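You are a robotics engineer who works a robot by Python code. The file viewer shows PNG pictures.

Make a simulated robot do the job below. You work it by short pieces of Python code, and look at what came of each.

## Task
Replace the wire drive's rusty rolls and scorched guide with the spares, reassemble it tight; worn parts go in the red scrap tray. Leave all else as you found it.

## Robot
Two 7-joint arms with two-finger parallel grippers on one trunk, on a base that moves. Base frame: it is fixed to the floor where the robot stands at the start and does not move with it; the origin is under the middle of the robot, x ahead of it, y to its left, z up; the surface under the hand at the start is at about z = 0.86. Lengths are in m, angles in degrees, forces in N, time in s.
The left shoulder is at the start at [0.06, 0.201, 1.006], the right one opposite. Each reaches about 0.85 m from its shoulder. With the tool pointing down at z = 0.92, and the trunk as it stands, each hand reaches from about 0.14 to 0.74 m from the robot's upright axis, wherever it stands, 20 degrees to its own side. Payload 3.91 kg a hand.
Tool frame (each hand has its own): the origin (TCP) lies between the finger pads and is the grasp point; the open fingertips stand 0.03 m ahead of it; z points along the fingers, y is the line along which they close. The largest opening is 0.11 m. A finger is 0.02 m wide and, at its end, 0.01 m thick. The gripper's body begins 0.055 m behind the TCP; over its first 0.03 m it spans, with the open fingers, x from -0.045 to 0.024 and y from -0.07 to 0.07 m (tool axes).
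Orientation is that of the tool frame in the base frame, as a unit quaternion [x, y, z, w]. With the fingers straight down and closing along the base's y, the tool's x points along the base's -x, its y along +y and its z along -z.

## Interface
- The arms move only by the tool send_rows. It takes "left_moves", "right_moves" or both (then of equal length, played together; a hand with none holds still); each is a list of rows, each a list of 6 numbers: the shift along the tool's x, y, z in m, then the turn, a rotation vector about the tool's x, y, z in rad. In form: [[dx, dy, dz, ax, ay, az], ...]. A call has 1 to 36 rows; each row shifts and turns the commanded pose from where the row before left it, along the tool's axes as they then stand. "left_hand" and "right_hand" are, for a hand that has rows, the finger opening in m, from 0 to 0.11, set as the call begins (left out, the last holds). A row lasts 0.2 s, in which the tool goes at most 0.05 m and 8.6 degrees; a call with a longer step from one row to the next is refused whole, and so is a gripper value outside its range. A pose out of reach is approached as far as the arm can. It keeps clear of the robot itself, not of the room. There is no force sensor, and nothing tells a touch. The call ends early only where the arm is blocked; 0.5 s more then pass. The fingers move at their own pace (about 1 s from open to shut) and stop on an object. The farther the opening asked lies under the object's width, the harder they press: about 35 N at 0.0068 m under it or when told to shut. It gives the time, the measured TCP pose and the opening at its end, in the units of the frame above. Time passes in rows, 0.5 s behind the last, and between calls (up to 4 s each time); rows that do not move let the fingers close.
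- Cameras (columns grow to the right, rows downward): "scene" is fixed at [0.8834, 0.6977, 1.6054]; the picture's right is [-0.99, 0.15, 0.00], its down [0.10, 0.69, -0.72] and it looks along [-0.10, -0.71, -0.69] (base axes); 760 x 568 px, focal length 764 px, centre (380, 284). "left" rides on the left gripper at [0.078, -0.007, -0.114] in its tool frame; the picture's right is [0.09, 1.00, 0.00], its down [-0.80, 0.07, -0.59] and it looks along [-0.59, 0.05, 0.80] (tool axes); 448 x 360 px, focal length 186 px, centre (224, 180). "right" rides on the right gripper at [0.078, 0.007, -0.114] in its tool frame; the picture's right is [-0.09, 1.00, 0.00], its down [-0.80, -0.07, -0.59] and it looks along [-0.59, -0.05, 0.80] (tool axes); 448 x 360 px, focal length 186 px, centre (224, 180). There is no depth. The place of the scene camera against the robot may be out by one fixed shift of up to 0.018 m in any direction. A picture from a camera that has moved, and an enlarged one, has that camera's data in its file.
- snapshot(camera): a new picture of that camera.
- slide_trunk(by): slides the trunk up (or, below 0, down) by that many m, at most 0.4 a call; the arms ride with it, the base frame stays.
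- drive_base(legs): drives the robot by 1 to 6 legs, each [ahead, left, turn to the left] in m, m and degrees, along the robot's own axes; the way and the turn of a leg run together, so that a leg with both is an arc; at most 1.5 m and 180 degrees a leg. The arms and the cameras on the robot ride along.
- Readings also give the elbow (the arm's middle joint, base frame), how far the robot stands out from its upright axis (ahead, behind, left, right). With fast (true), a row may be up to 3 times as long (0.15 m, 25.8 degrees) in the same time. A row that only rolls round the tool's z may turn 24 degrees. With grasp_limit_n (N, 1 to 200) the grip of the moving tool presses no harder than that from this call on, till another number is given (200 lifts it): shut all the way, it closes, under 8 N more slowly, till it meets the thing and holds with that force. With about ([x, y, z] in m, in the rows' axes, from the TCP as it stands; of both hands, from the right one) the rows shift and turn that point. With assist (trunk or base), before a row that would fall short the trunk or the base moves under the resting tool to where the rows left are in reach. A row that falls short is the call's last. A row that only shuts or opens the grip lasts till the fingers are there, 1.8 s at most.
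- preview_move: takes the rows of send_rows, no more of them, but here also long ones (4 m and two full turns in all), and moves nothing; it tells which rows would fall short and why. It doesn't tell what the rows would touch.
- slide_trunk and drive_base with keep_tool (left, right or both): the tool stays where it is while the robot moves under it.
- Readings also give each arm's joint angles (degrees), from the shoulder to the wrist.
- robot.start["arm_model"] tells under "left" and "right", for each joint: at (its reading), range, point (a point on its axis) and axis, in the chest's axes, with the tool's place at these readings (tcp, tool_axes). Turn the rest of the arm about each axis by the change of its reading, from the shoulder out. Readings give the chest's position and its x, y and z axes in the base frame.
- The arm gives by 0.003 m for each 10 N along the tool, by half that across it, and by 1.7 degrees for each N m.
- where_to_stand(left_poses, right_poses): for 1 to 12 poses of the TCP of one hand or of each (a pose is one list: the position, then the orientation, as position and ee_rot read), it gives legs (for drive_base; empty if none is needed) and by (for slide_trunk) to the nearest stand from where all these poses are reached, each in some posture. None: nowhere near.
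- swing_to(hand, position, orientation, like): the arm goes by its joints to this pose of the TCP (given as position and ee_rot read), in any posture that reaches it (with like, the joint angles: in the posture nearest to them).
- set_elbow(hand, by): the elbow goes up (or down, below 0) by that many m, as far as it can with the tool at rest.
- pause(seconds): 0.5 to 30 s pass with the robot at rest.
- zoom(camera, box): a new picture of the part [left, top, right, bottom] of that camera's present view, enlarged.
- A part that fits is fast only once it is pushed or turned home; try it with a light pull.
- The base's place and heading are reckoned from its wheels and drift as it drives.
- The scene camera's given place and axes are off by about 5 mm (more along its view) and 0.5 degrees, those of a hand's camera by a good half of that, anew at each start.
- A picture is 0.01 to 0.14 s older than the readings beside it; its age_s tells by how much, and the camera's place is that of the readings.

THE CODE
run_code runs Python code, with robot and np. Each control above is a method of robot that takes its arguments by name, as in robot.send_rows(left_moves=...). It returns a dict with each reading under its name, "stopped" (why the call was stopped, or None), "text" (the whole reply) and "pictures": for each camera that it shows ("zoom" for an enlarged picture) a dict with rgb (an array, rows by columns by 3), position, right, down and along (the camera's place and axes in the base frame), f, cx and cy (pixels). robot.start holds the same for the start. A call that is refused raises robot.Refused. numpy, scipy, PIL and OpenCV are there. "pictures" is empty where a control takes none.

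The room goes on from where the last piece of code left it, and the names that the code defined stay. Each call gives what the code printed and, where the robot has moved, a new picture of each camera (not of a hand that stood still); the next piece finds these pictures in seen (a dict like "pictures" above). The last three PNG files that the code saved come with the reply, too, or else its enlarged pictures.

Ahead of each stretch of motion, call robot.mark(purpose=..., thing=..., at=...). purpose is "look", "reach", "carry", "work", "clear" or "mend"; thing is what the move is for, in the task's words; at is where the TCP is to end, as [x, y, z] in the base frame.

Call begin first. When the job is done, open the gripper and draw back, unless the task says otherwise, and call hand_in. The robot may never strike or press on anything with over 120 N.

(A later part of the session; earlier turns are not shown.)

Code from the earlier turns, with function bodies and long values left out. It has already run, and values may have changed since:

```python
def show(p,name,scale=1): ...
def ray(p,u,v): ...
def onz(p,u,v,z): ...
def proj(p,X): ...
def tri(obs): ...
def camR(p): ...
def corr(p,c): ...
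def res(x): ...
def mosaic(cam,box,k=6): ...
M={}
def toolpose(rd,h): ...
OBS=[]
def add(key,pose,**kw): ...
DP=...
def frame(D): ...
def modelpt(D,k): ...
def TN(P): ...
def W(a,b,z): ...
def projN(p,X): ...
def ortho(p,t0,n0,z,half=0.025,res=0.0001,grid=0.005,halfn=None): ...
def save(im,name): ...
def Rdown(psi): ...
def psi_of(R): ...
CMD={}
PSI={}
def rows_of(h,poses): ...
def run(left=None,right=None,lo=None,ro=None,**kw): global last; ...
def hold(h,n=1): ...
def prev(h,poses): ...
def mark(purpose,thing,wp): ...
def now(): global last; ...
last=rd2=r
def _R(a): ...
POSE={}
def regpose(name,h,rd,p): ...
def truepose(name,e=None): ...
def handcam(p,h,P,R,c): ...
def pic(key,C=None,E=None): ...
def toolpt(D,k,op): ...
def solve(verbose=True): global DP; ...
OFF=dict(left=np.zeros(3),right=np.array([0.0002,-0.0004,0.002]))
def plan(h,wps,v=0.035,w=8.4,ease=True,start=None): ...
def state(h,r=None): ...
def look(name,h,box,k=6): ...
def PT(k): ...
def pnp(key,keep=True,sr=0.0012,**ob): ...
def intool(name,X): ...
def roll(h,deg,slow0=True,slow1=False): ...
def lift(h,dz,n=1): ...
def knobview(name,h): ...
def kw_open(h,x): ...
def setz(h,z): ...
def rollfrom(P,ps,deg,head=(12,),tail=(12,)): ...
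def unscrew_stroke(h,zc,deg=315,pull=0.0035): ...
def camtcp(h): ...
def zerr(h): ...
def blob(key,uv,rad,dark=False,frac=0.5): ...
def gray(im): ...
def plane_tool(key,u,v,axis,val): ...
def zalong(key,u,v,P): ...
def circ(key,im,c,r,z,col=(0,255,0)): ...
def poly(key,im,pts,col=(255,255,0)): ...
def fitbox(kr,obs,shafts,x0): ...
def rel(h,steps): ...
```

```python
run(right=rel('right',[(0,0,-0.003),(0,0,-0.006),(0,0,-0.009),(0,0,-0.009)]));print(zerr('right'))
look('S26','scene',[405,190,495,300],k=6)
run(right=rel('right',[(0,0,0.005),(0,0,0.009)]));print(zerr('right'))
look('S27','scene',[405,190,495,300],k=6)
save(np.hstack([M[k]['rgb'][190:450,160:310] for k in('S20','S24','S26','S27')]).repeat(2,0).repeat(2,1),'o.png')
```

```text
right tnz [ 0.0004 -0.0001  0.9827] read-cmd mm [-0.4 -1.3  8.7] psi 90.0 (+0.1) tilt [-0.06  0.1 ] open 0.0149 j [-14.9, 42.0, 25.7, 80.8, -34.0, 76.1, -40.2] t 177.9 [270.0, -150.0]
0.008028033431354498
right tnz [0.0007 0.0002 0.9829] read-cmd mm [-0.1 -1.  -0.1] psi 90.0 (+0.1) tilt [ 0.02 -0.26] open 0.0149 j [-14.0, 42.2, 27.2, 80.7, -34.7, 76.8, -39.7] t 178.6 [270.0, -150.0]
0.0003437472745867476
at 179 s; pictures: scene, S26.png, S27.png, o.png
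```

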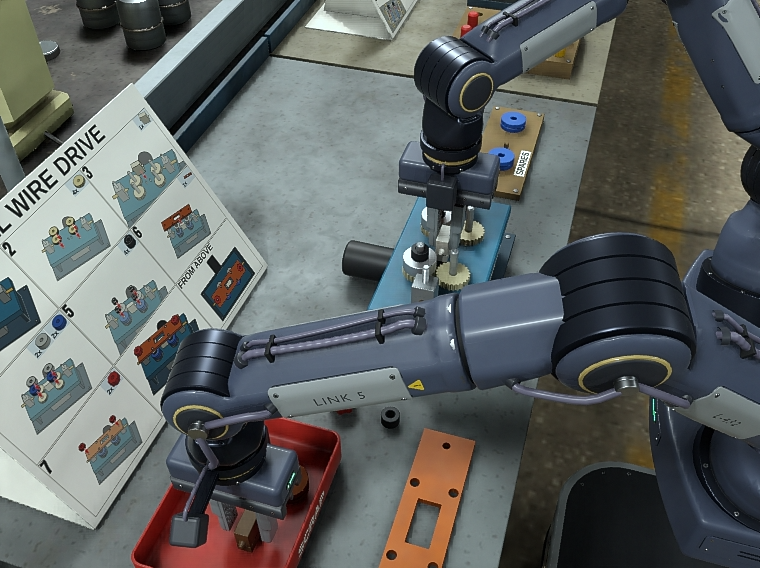

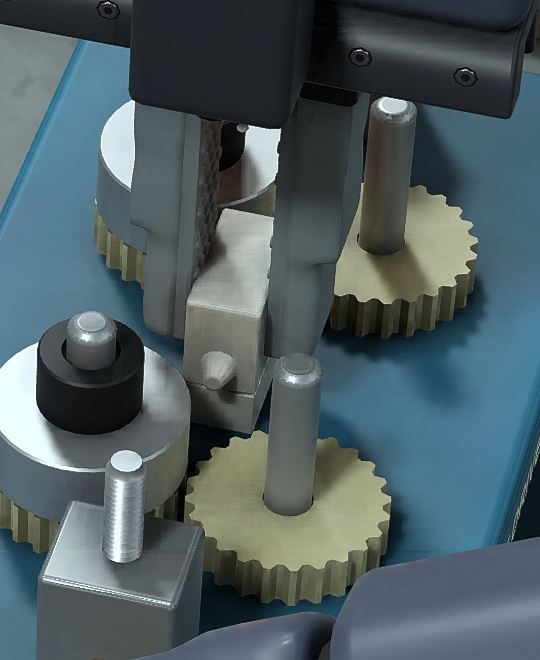

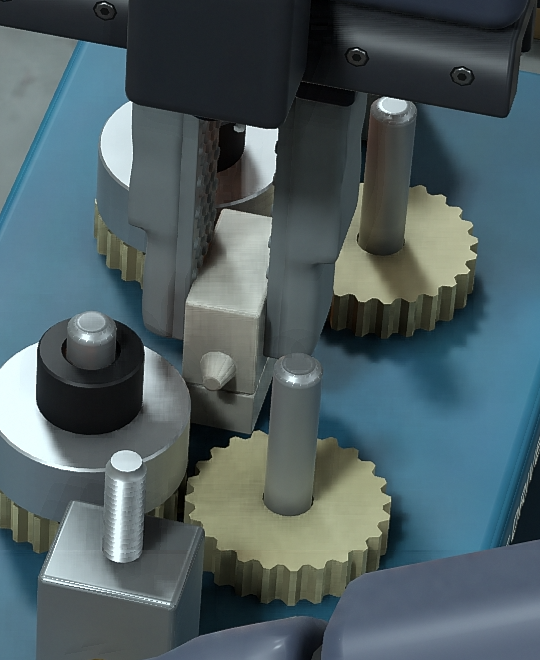

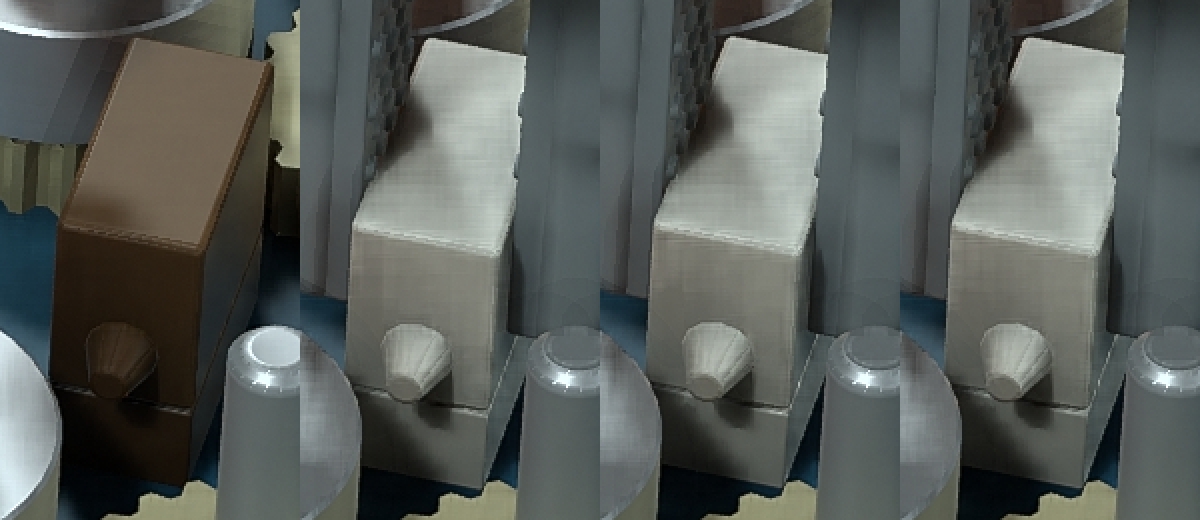

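```python
mark('clear','spare guide',(0,0,1.04))
run(right=hold('right'),ro=0.03)
B1=(-0.3032,-0.0195,0.906,45)
OFF['right']=np.array([-0.0003,-0.0008,0.0015])
R_=plan('right',[(0,0,1.02,90,0.018),(-0.02,0,1.048,90),(-0.17,-0.01,1.05,66),(-0.27,-0.018,1.0,50),(B1[0],B1[1],0.935,45,0.025)])
run(right=R_[:2])
mark('reach','spare roll',B1)
run(right=R_[2:],ro=0.054)
look('R19','right',[90,20,360,205],k=4)
p=pic('R19')
for k in ['ssfR','ssbR','ssfL','ssbL','blueN','blueF']:print(k,proj(p,PT(k)))
look('S28','scene',[405,190,495,300],k=6);
```

```text
right tnz [0.0003 0.0006 0.9845] read-cmd mm [-0.5 -0.6  1.5] psi 90.0 (-0.1) tilt [0.19 0.12] open 0.0298 j [-14.0, 41.9, 27.2, 81.1, -34.8, 76.4, -39.6] t 179.4 [270.0, -150.0]
right tnz [ 0.     -0.0005  1.0196] read-cmd mm [-0.3 -1.3  1.1] psi 90.0 (-0.1) tilt [0.19 0.12] open 0.0298 j [-15.3, 40.0, 27.9, 77.3, -33.3, 81.7, -40.8] t 180.2 [270.0, -140.0]
right tnz [-0.3031 -0.0206  0.9334] read-cmd mm [-0.2 -1.9 -0.1] psi 45.0 (+0.0) tilt [-0.07 -0.09] open 0.0539 j [15.9, 22.0, 10.6, 97.9, -27.5, 61.3, -37.1] t 183.1 [280.0, -150.0]
ssfR [-194.3316 -387.9952]
ssbR [-274.0216  105.1698]
ssfL [801.9624 522.9548]
ssbL [604.9285 692.1539]
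blueN [512.588  502.7611]
blueF [  5.9597 125.8455]
at 183 s; pictures: scene, right, R19.png, S28.png
```

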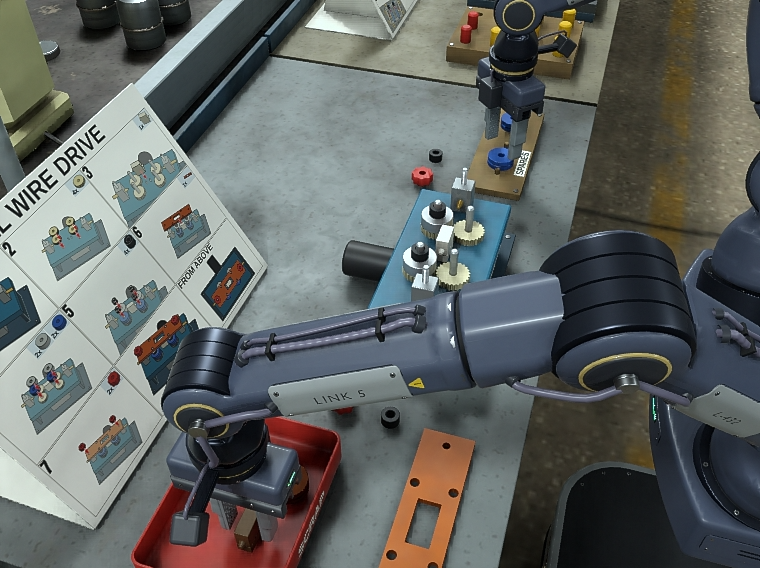

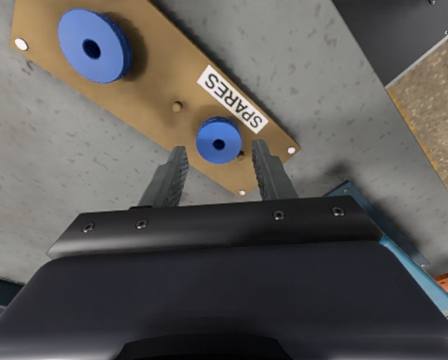

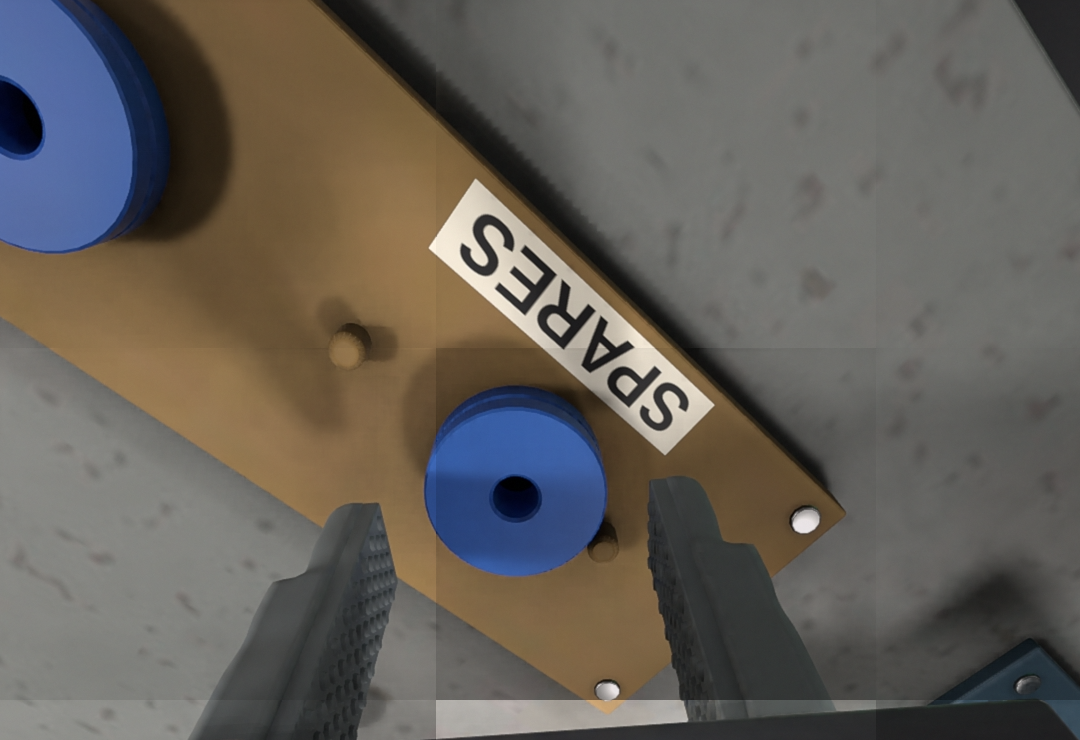

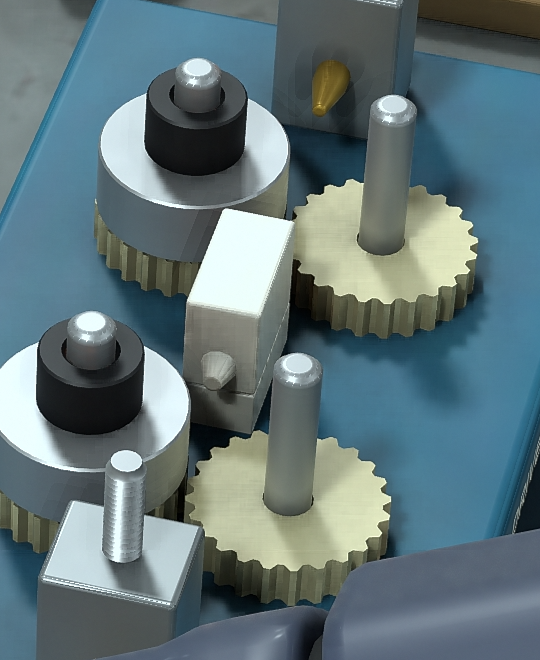

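```python
d=pnp('R19',ssfL=(805,519.5),ssbL=(607,690),blueN=(516,498),bsbR=(1028,685))
OFF['right']=d.copy()
print(TN(onz(pic('R19'),516,498,0.888)))
run(right=plan('right',[B1],v=0.01))
run(right=hold('right'),ro=0.0)
look('R20','right',[170,100,330,205],k=6)
p=pic('R20')
for k in ['ssfL','ssbL','blueN']:print(k,proj(p,PT(k)))
```

```text
R19 res [  32.4  -35.4   51.2  -31.9   49.4  -13.2 -204.9  120.6    1.8  -16.4
  -83.    -3.3  -19.8   24.2] 
 true [-0.3181 -0.0165  0.953 ] psi 39.33 tilt [0.57 0.84] true-cmd mm [-15.21   2.22  19.5 ]
[-0.3134 -0.0075  0.888 ]
right tnz [-0.2929 -0.023   0.9032] read-cmd mm [-4.9 -1.3 16.7] psi 45.0 (+0.0) tilt [-0.09  0.07] open 0.0537 j [17.0, 25.2, 11.9, 100.5, -30.5, 56.5, -33.5] t 184.5 [280.0, -160.0]
right tnz [-0.2899 -0.0224  0.901 ] read-cmd mm [-1.9 -0.7 14.5] psi 45.0 (+0.1) tilt [-0.07 -0.09] open 0.0463 j [16.7, 24.8, 11.9, 100.6, -30.3, 56.8, -33.4] t 185.4 [280.0, -150.0]
STOPPED stopped in row 1 (right hand): the arm was blocked; the commanded pose is now the measured one time_s: 185.4
left_position: [0.9671, 0.3183, 0.9092]
left_ee_rot: [0.846, 0.533, 0.001, -0.002]
left_opening: 0.0341
left_joint angles: [11.6, 44.0, -8.0, 59.7, -14.7, 71.1, -103.1]
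left_elbow: [0.6755, 0.3821, 1.217]
right_position: [0.5557, -0.2501, 0.901]
right_ee_rot: [-0.167, 0.986, 0.0, -0.001]
right_opening: 0.0463
right_joint angles: [16.7, 24.8, 11.9, 100.6, -30.3, 56.8, -33.4]
right_elbow: [0.3012, -0.184, 1.2781]
right joints allow a turn about the tool's z of: [280.0, -150.0]
trunk travel left (down, up): [-0.45, 0.14]
robot x, y, heading: [0.2731, 0.2072, -25.4]
stands out: [0.636, 0.287, 0.499, 0.413]
chest position: [0.2752, 0.2092, 1.0044]
chest axes: [[0.9027, -0.4302, -0.002], [0.4302, 0.9027, -0.0004], [0.002, -0.0005, 1.0]]
stopped in row 1 (right hand): the arm was blocked; the commanded pose is now the measured one
ssfL [732.8142 361.1308]
ssbL [390.0144 643.1807]
blueN [209.0023 331.4374]
at 185 s; pictures: scene, right, R20.png
```

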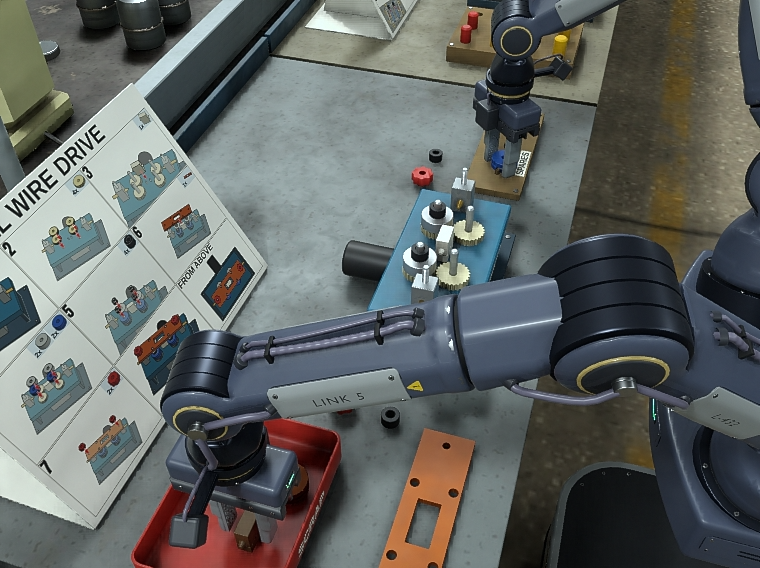

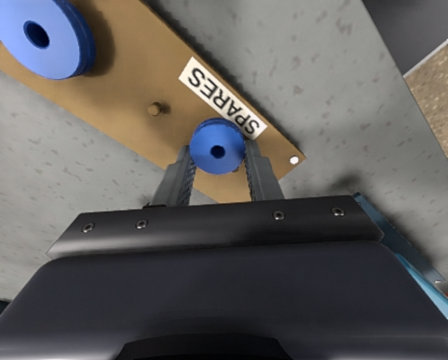

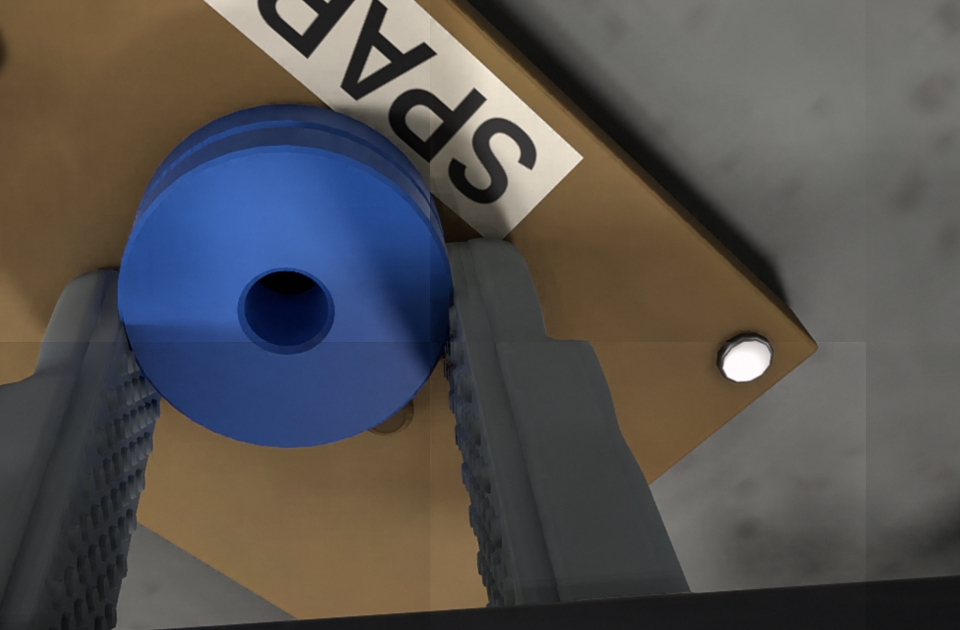

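```python
OBS[:]=[o for o in OBS if o[0]!='R19']
_pnp=pnp
def pnp(key,keep=False,**ob):
    name=M[key]['pose'];q=pic(key,E={name:np.zeros(6)})
    for k,v in ob.items():
        e=np.linalg.norm(proj(q,PT(k))-v[:2])*186/M[key]['f']
        assert e<5,('label looks wrong',k,proj(q,PT(k)),v)
    d=_pnp(key,keep=keep,**ob);assert np.abs(d).max()<0.007 or ob.get('_',0),d
    return d
pnp('R19',ssfL=(805,519.5),ssbL=(607,690),blueN=(516,498),bsfR=(1028,685))
P,R=toolpose(last,'right');CMD['right']=(P,R);PSI['right']=psi_of(R);POSE['R20']['cmd']=(P,PSI['right'])
look('S29','scene',[465,110,545,200],k=6)
pnp('R20',ssfL=(745,357))
```

```text
R19 res [-0.   0.2  0.1 -0.4 -0.5  0.8  0.1 -0.4 -0.1  0.   0.2  1.2 -0.5  0.3] 
 true [-0.3027 -0.02    0.9339] psi 45.06 tilt [-0.01 -0.15] true-cmd mm [ 0.23 -1.3   0.35]
R20 res [-0.4  0.1 -0.1 -0.1 -0.1  1.4 -1.5 -0.2] 
 true [-0.2915 -0.02    0.902 ] psi 45.13 tilt [-0.05 -0.07] true-cmd mm [-1.51  2.4   0.95]
at 185 s; pictures: S29.png
```

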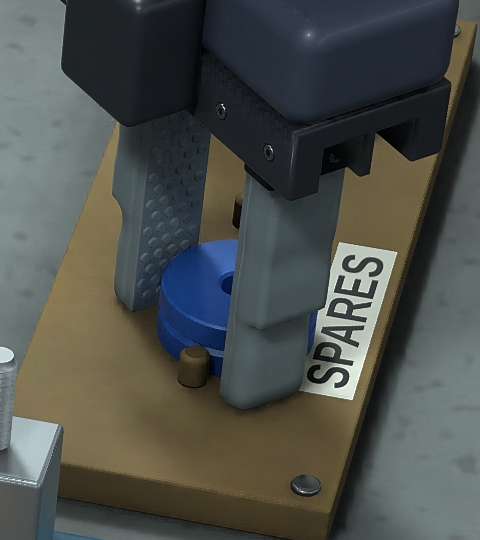

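```python
c=TN(onz(pic('R20'),286,310,0.888));print(c,intool('R20',W(*c)))
save(np.hstack([ortho(pic('R20'),c[0],c[1],0.888,0.03),ortho(pic('S29'),c[0],c[1],0.888,0.03)]),'o.png')
```

```text
[-0.2985 -0.0269  0.888 ] [ 0.0098 -0.0001  0.014 ]
at 185 s; pictures: o.png
```

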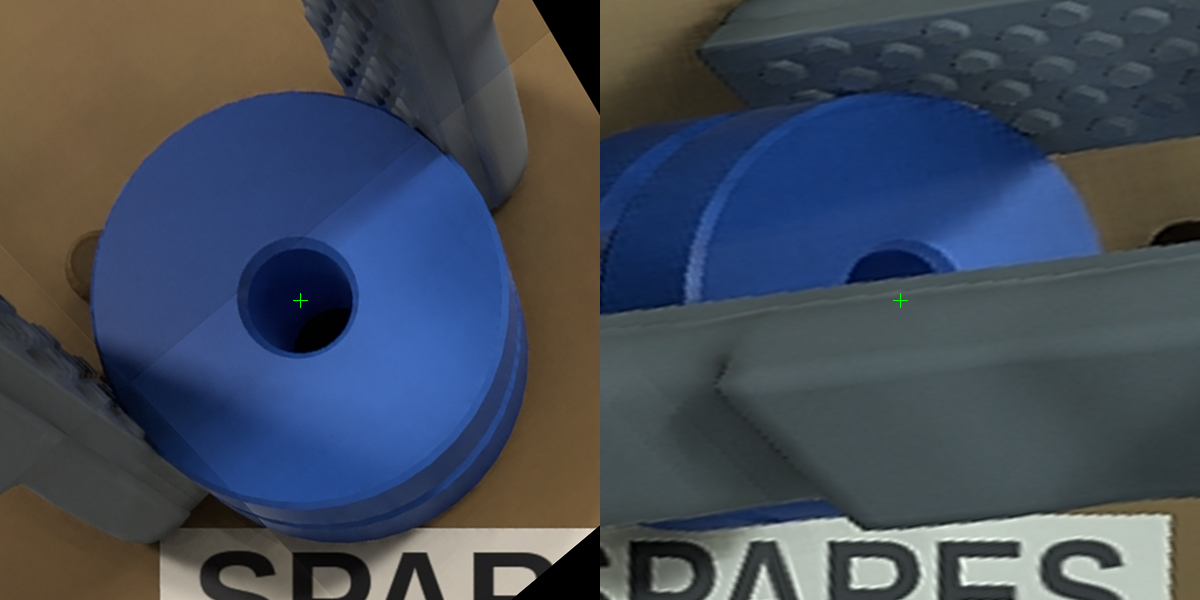

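```python
P,R=truepose('R20');CMD['right']=(P,R);PSI['right']=psi_of(R);OFF['right']=np.array([0,-0.0005,0.0005])
B1=(-0.2983,-0.0267,0.9062,45)
mark('mend','spare roll',B1)
run(right=hold('right'),ro=0.054)
run(right=plan('right',[(-0.293,-0.0215,0.9062,45,0.006),B1+(0.004,)],ease=False))
look('R21','right',[170,100,330,205],k=6)
p=pic('R21');print(proj(p,PT('ssfL')),proj(p,W(-0.2983,-0.0267,0.888)))
```

```text
right tnz [-0.2902 -0.0229  0.9008] read-cmd mm [ 1.3 -2.9 -1.2] psi 45.1 (+0.0) tilt [-0.09  0.07] open 0.0544 j [16.7, 24.8, 11.8, 100.8, -30.3, 56.6, -33.4] t 185.7 [280.0, -150.0]
right tnz [-0.2993 -0.0283  0.9043] read-cmd mm [-1.  -2.1 -1.4] psi 45.0 (+0.1) tilt [-0.07 -0.09] open 0.0545 j [17.7, 23.6, 11.7, 101.4, -29.9, 56.8, -34.7] t 186.7 [280.0, -150.0]
[728.1598 412.4782] [293.8364 377.5806]
at 187 s; pictures: scene, right, R21.png
```

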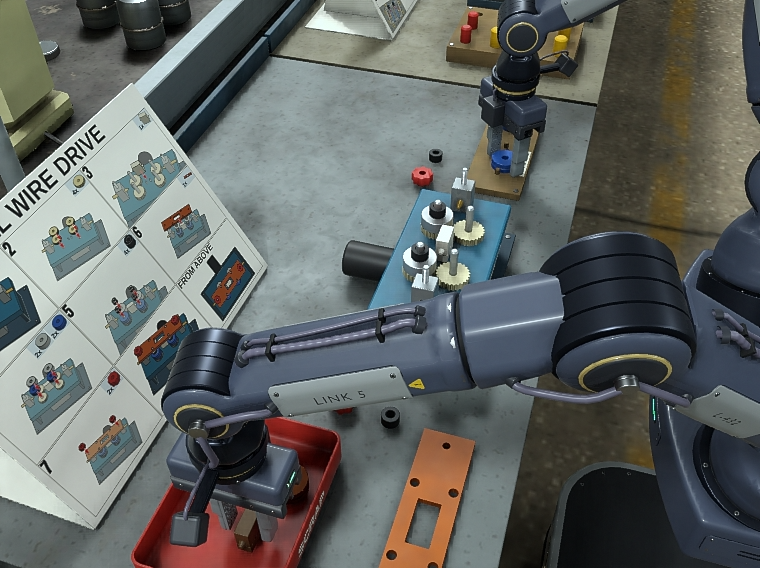

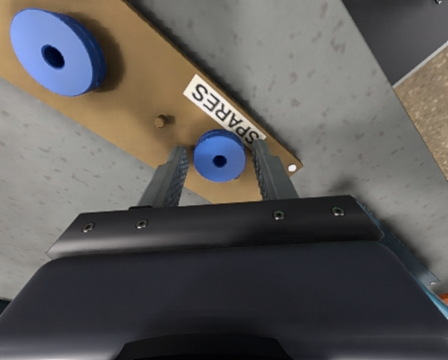

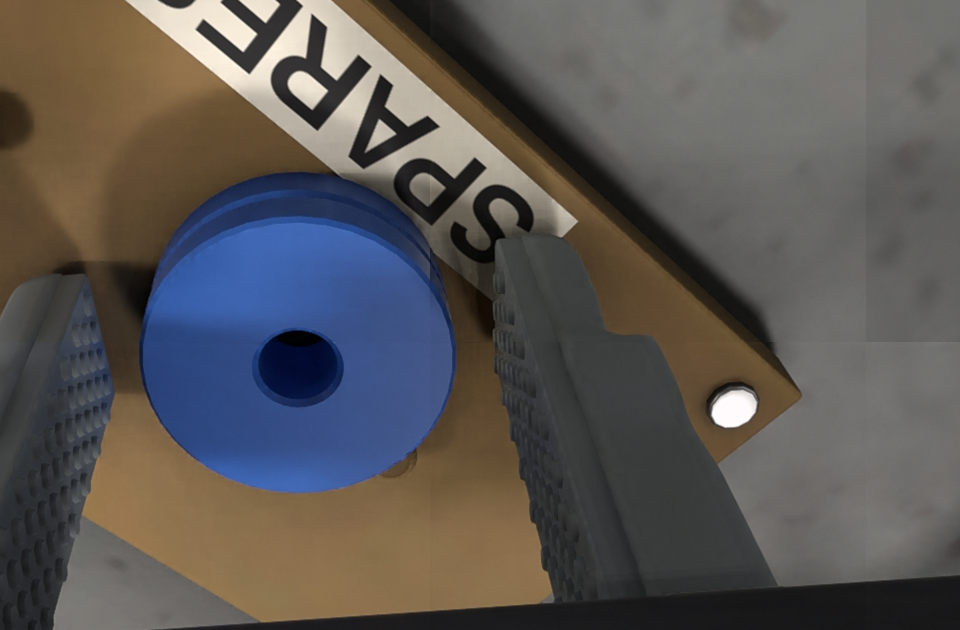

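```python
d=pnp('R21',ssfL=(733,405.5))
c=TN(onz(pic('R21'),298,367.5,0.888));print(c,intool('R21',W(*c)))
if abs(intool('R21',W(*c))[0])<0.002:
    run(right=hold('right'),ro=0.0)
    look('R22','right',[170,100,330,205],k=6)
```

```text
R21 res [-0.2  0.3  0.  -0.1 -0.1  1.3 -0.4  0.4] 
 true [-0.2989 -0.0269  0.9047] psi 45.13 tilt [-0.04 -0.1 ] true-cmd mm [-0.63 -0.66 -1.03]
[-0.2986 -0.027   0.888 ] [-0.0002  0.0003  0.0167]
right tnz [-0.2986 -0.0297  0.9055] read-cmd mm [-0.3 -3.5 -0.2] psi 45.0 (+0.1) tilt [-0.09  0.07] open 0.0404 j [17.8, 23.5, 11.7, 101.4, -29.9, 56.7, -34.8] t 188.3 [280.0, -150.0]
at 188 s; pictures: scene, right, R22.png
```

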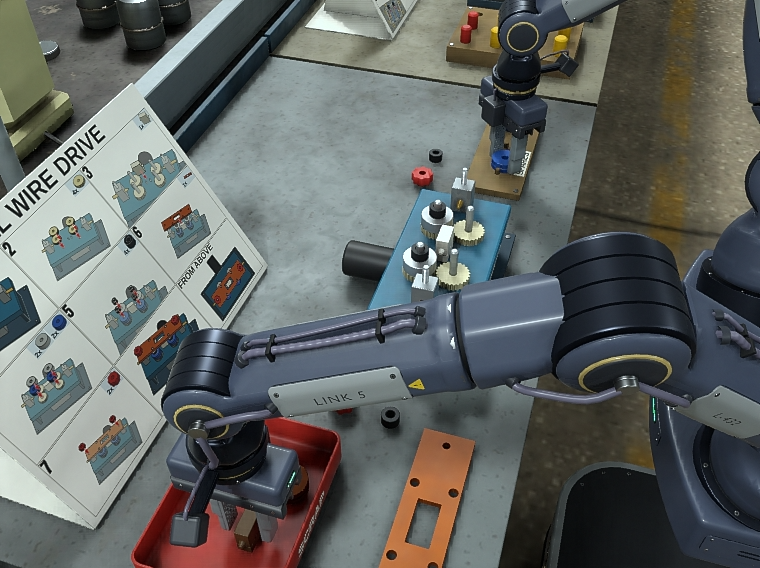

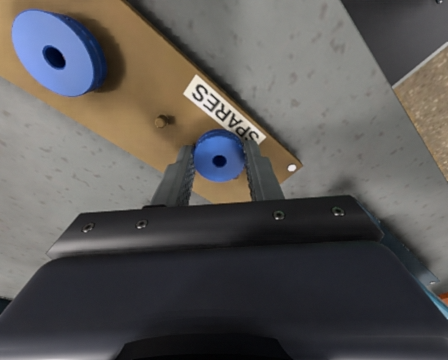

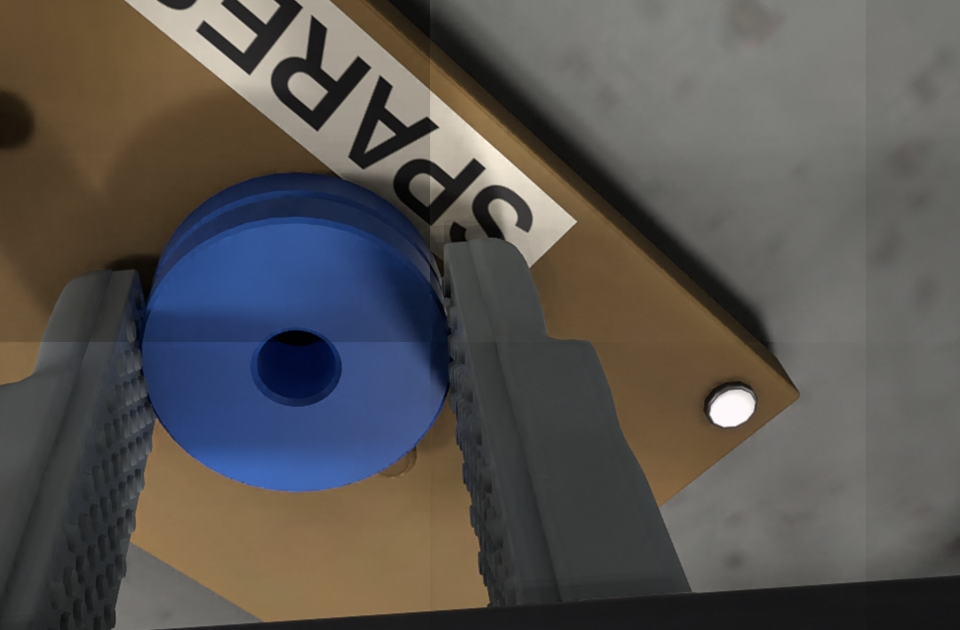

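```python
OFF['right']=np.array([-0.0003,-0.0008,-0.0003])
mark('carry','spare roll',(0.043,-0.0215,0.9776))
run(right=plan('right',[(B1[0],B1[1],0.935,45,0.015),(-0.27,-0.026,1.0,36),(-0.18,-0.024,1.052,22),(0.02,-0.0215,1.052,0),(0.043,-0.0215,1.04,0,0.02),(0.043,-0.0215,1.0215,0,0.01)],ease=False))
look('R23','right',[70,50,330,205],k=5);look('S30','scene',[405,200,495,310],k=6)
p=pic('R23')
for k in ['shfR','shbR','shfL','shbL','stR','stL','bsfR','bsfL']:print(k,proj(p,PT(k)))
```

```text
right tnz [ 0.0427 -0.0241  1.0222] read-cmd mm [-0.6 -3.4  0.4] psi 0.0 (-0.2) tilt [-0.06  0.25] open 0.0404 j [-27.3, 40.2, 17.1, 76.7, -26.4, 79.7, 50.7] t 192.3 [180.0, -240.0]
shfR [288.744  543.7077]
shbR [369.4758 719.3863]
shfL [751.4617 504.8661]
shbL [772.8897 689.7498]
stR [ 10.8588 713.9592]
stL [1074.6123  633.8295]
bsfR [ 63.1617 205.1563]
bsfL [1110.6118   95.3424]
at 192 s; pictures: scene, right, R23.png, S30.png
```

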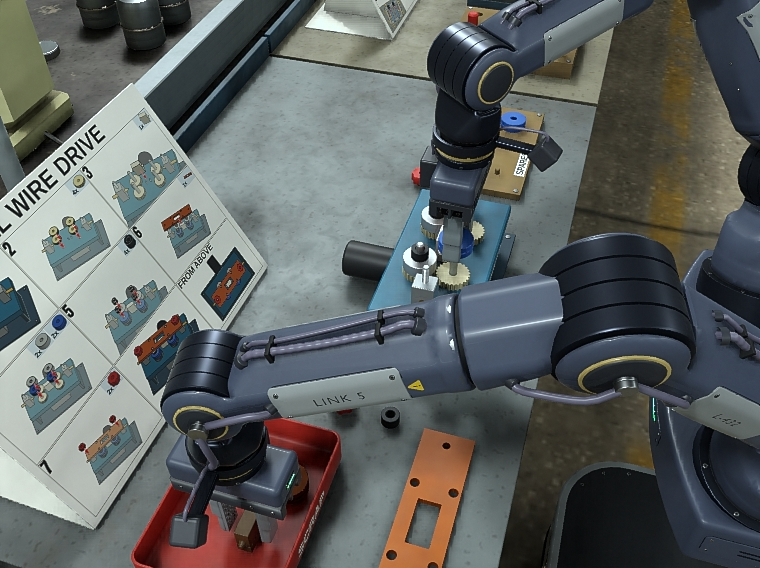

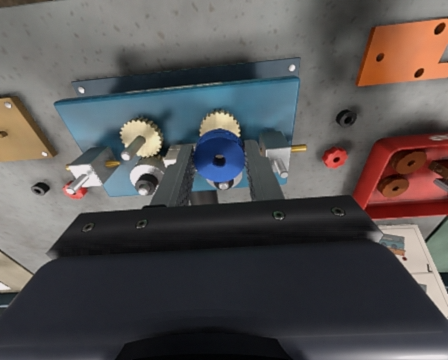

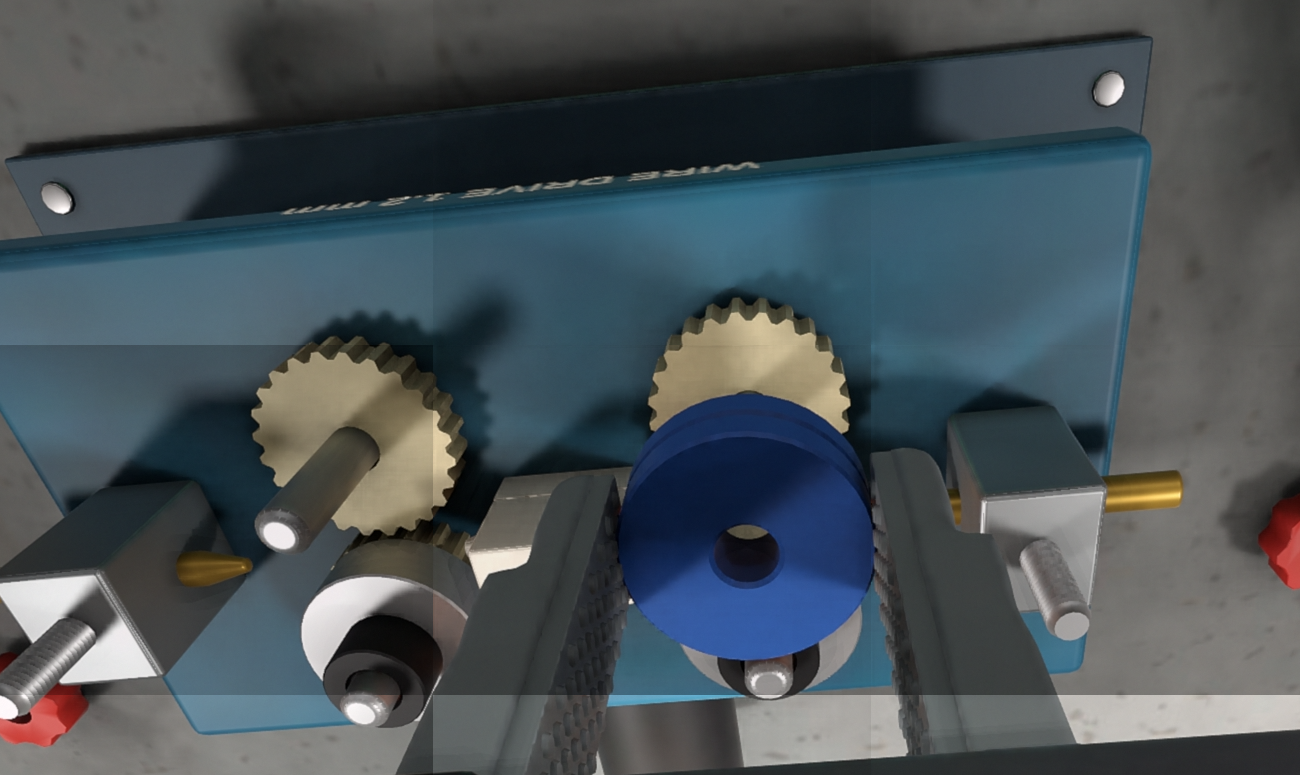

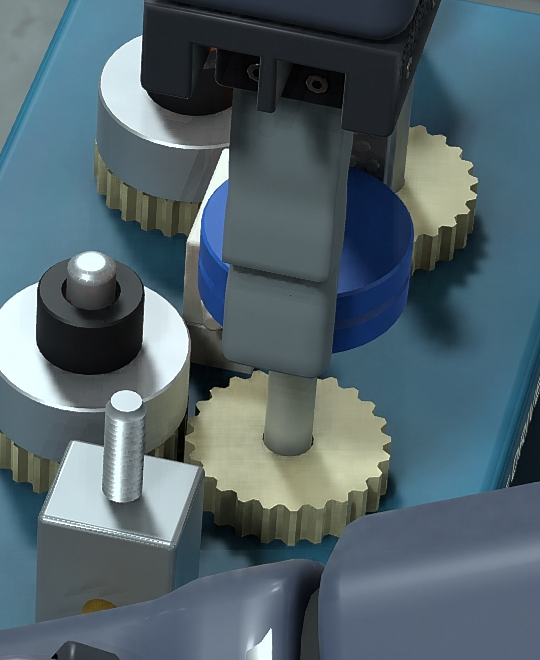

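```python
d=pnp('R23',shfR=(281,535),shbR=(362,712),shbL=(768.5,683),stR=(5,708,3),stL=(1071,626),bsfR=(57,198.5),bsfL=(1108,88.5))
def held(key,uv,ztop):
    l=plane_tool(key,*uv,2,ztop);P,R=truepose(M[key]['pose']);c=TN(P+R.apply(l));print('in tool',l,'top centre',c);return c
c=held('R23',(746.5,556),0.0167)
for key in('S30','R23'):
    im=M[key]['rgb'].copy();circ(key,im,c,0.021,c[2]-0.0005);circ(key,im,c,0.021,c[2]-0.0148,(255,255,0))
    save(im if key=='S30' else im[350:720,560:940].repeat(2,0).repeat(2,1),key+'o.png')
```

```text
R23 res [ 0.3  0.4  1.1  0.8 -0.2  0.1 -0.9 -0.5 -0.4 -0.1  0.2 -0.3 -0.1 -0.4
  0.1  0.   0.4  2.3 -0.   0.3] 
 true [ 0.0436 -0.0229  1.0221] psi -0.16 tilt [-0.09  0.25] true-cmd mm [ 0.27 -2.24  0.31]
in tool [-0.0002  0.      0.0167] top centre [ 0.0436 -0.0227  1.0054]
at 192 s; pictures: S30o.png, R23o.png
```

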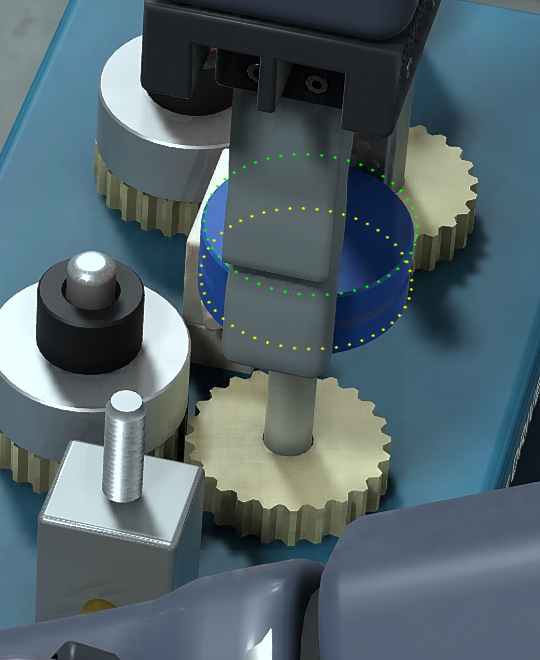

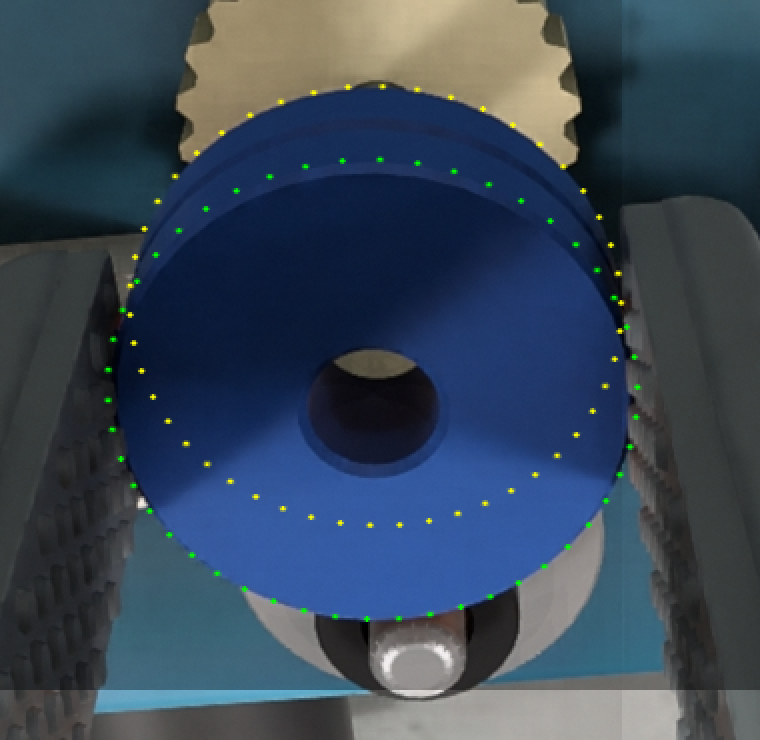

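```python
def insert(h,dt,dn,gap,depth,press=0.002,first=0.006,z0=None):
    "gap: air above the pin; depth: way from the pin's top to the seat"
    z0=zerr(h) if z0 is None else z0
    run(**{h:rel(h,[(dt,dn,-gap*0.4),(dt,dn,-gap*0.8),(dt,dn,-gap-0.001),(dt,dn,-gap-0.0035),(dt,dn,-gap-first)])})
    e=zerr(h)-z0;print('held up by %.1f mm'%(e*1000))
    if e>0.003:return False
    rest=depth-first;n=max(1,int(np.ceil((rest-0.002)/0.008)))
    run(**{h:rel(h,[(0,0,-(rest-0.002)*(i+1)/n) for i in range(n)]+[(0,0,-rest),(0,0,-rest-press)])});print('pressed by %.1f mm'%((zerr(h)-z0)*1000));return True
ok=insert('right',-0.0006,0.0013,0.0075,0.0369,z0=0.0003)
look('S31','scene',[405,200,495,310],k=6);look('R24','right',[150,90,300,205],k=5);
```

```text
right tnz [ 0.0419 -0.0234  1.0079] read-cmd mm [-0.8 -4.  -0.4] psi 0.0 (-0.2) tilt [0.05 0.22] open 0.0404 j [-26.9, 40.8, 16.7, 78.1, -26.6, 77.6, 50.8] t 193.7 [180.0, -240.0]
held up by -0.1 mm
right tnz [ 0.0414 -0.0225  0.9786] read-cmd mm [-1.3 -3.1  3.2] psi 0.0 (-0.2) tilt [0.05 0.22] open 0.0404 j [-26.2, 42.4, 15.9, 81.1, -27.4, 73.0, 51.4] t 195.2 [180.0, -240.0]
pressed by 3.0 mm
at 195 s; pictures: scene, right, S31.png, R24.png
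```

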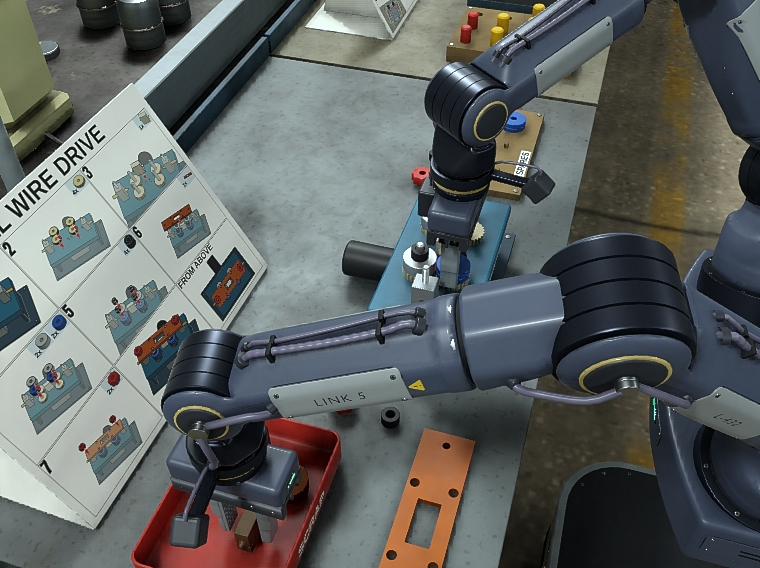

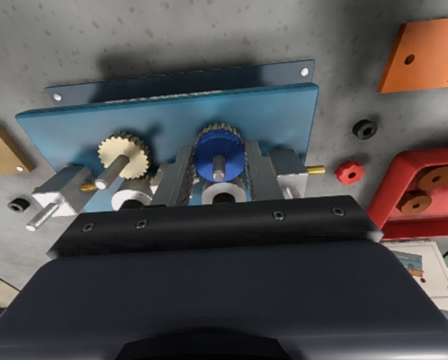

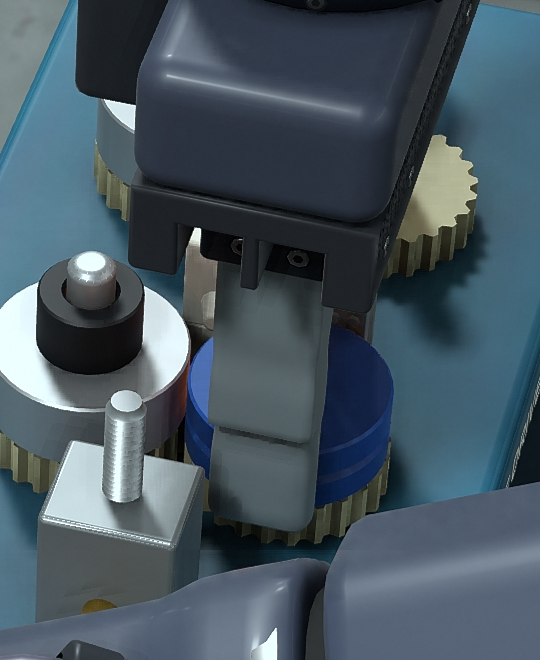

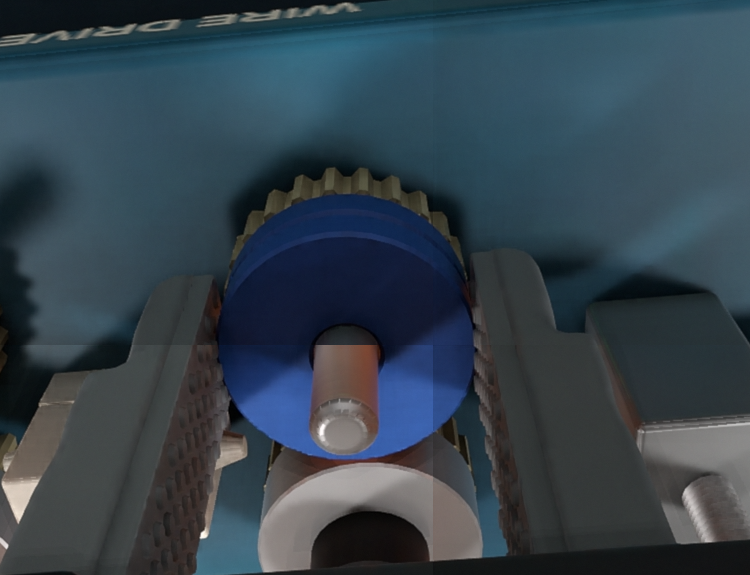

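```python
mark('clear','spare roll',(0.043,-0.0215,1.04))
run(right=hold('right'),ro=0.052)
OFF['right']=np.array([-0.0003,-0.0018,-0.0003])
B2=(-0.4152,-0.0188,0.9058,0)
mark('reach','spare roll',B2)
run(right=plan('right',[(0.043,-0.0215,1.02,0,0.016),(0.025,-0.0215,1.048,0),(-0.20,-0.02,1.05,0,0.04),(-0.37,-0.019,0.995,0,0.04),(B2[0],B2[1],0.935,0,0.025)]))
look('R25','right',[110,50,440,205],k=4)
p=pic('R25')
for k in ['ssfR','ssbR','ssfL','ssbL','blueF']:print(k,proj(p,PT(k)))
look('S32','scene',[405,190,495,310],k=6);
```

```text
right tnz [ 0.0412 -0.0224  0.9761] read-cmd mm [-1.5 -3.   0.7] psi 0.0 (-0.2) tilt [-0.09  0.14] open 0.0522 j [-26.1, 42.5, 15.8, 81.4, -27.5, 72.7, 51.5] t 196.0 [180.0, -240.0]
right tnz [-0.4163 -0.0205  0.9347] read-cmd mm [-1.4 -3.5 -0.6] psi 0.0 (-0.2) tilt [0.03 0.11] open 0.0522 j [23.4, 22.8, 1.9, 88.0, -21.7, 63.1, -12.2] t 200.6 [240.0, -170.0]
ssfR [212.1437 214.7341]
ssbR [287.9332 491.3542]
ssfL [1281.8111  108.0745]
ssbL [1123.3296  424.1068]
blueF [442.7426 383.4687]
at 201 s; pictures: scene, right, R25.png, S32.png
```

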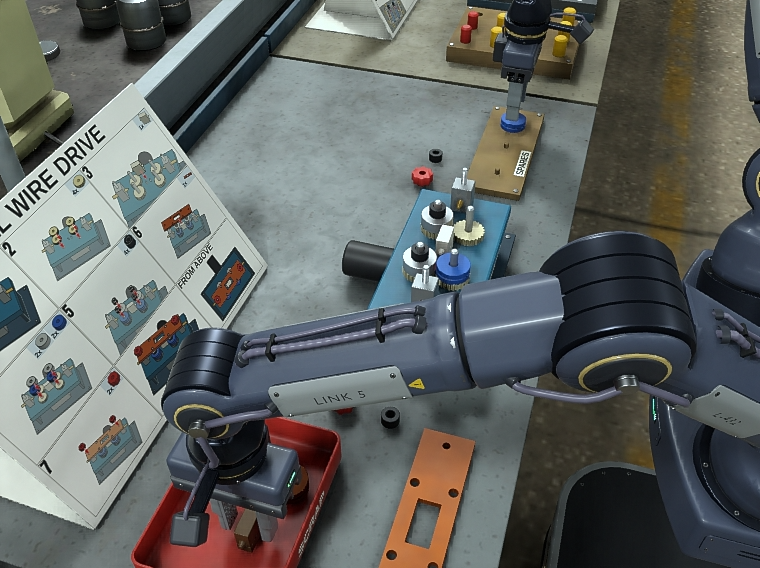

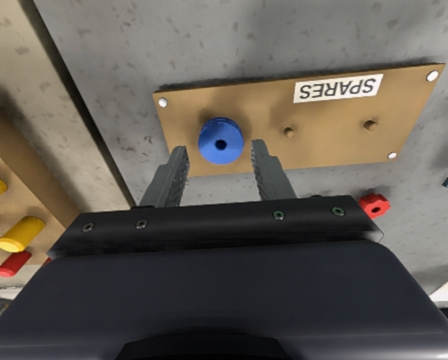

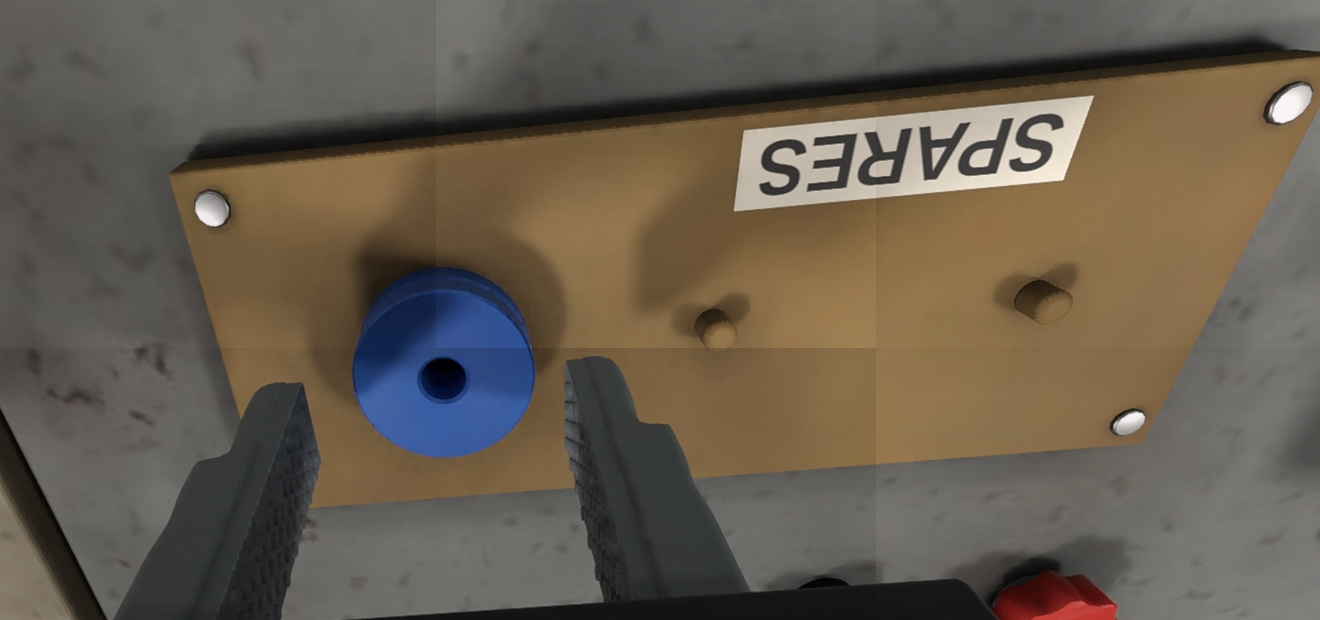

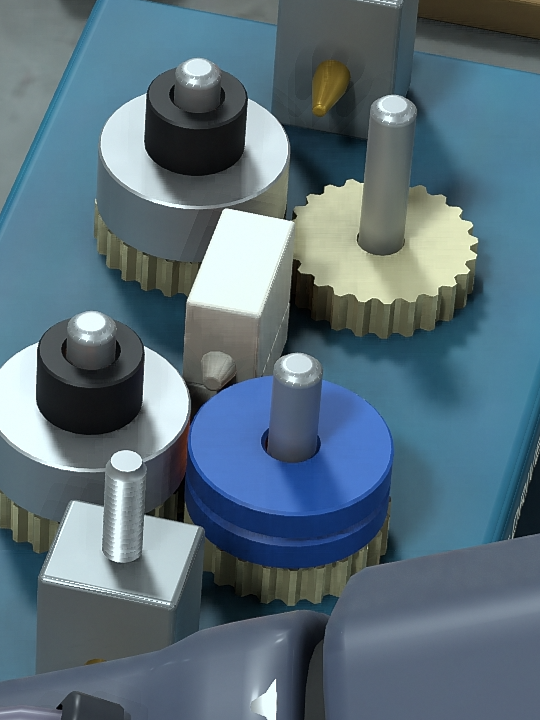

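```python
d=pnp('R25',ssfR=(212,208.5),ssfL=(1289,103),ssbL=(1128.5,422.5),blueF=(443,380.5))
assert np.abs(d-OFF['right']).max()<0.003
OFF['right']=d.copy()
run(right=plan('right',[B2],v=0.01))
run(right=hold('right'),ro=0.0)
look('R26','right',[130,70,300,205],k=6)
p=pic('R26');print(proj(p,PT('ssfR')),proj(p,PT('blueF')))
if 0.039<last['right_opening']<0.043:
    OFF['right']=np.array([0.0002,-0.0022,0.0003])
    mark('carry','spare roll',(-0.043,-0.0215,0.9786))
    run(right=plan('right',[(B2[0],B2[1],0.935,0,0.015),(-0.37,-0.019,0.995,0),(-0.20,-0.021,1.053,0),(-0.065,-0.0215,1.053,0),(-0.043,-0.0215,1.04,0,0.02),(-0.043,-0.0215,1.0225,0,0.009)],ease=False))
    look('R27','right',[130,50,430,205],k=4);look('S33','scene',[405,170,505,280],k=6)
    p=pic('R27')
    for k in ['shfR','shbR','shfL','shbL','stR','stL','bsfR','bsfL']:print(k,proj(p,PT(k)))
```

```text
R25 res [-0.3  1.1  0.1 -0.1 -0.5 -0.5  0.5 -0.4 -0.4  0.2  0.5  1.1 -0.9 -0.7] 
 true [-0.4164 -0.0193  0.9339] psi -0.16 tilt [-0.01  0.07] true-cmd mm [-1.46 -2.33 -1.4 ]
right tnz [-0.4155 -0.0192  0.9059] read-cmd mm [-1.7 -2.8 -1.3] psi 0.0 (-0.2) tilt [0.03 0.11] open 0.0522 j [23.9, 25.1, 1.3, 90.0, -22.3, 58.8, -11.6] t 201.6 [240.0, -180.0]
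right tnz [-0.415  -0.0189  0.9058] read-cmd mm [-1.2 -2.4 -1.4] psi 0.0 (-0.2) tilt [-0.05 -0.22] open 0.0413 j [23.8, 25.2, 1.3, 89.9, -22.3, 59.0, -11.5] t 202.6 [240.0, -180.0]
[128.2852 256.3685] [532.0497 546.85  ]
right tnz [-0.0431 -0.0223  1.0218] read-cmd mm [ 0.1 -3.  -0.4] psi 0.0 (-0.2) tilt [-0.05 -0.22] open 0.0413 j [-18.4, 31.0, 16.2, 85.8, -25.6, 77.2, 42.3] t 206.8 [200.0, -240.0]
shfR [359.6912 398.6561]
shbR [377.0753 549.4796]
shfL [754.0276 365.5082]
shbL [718.5394 524.3527]
stR [124.6869 540.2296]
stL [1032.9618  471.6249]
bsfR [ 64.5058 134.8543]
bsfL [937.7539  43.7333]
at 207 s; pictures: scene, right, R26.png, R27.png, S33.png
```

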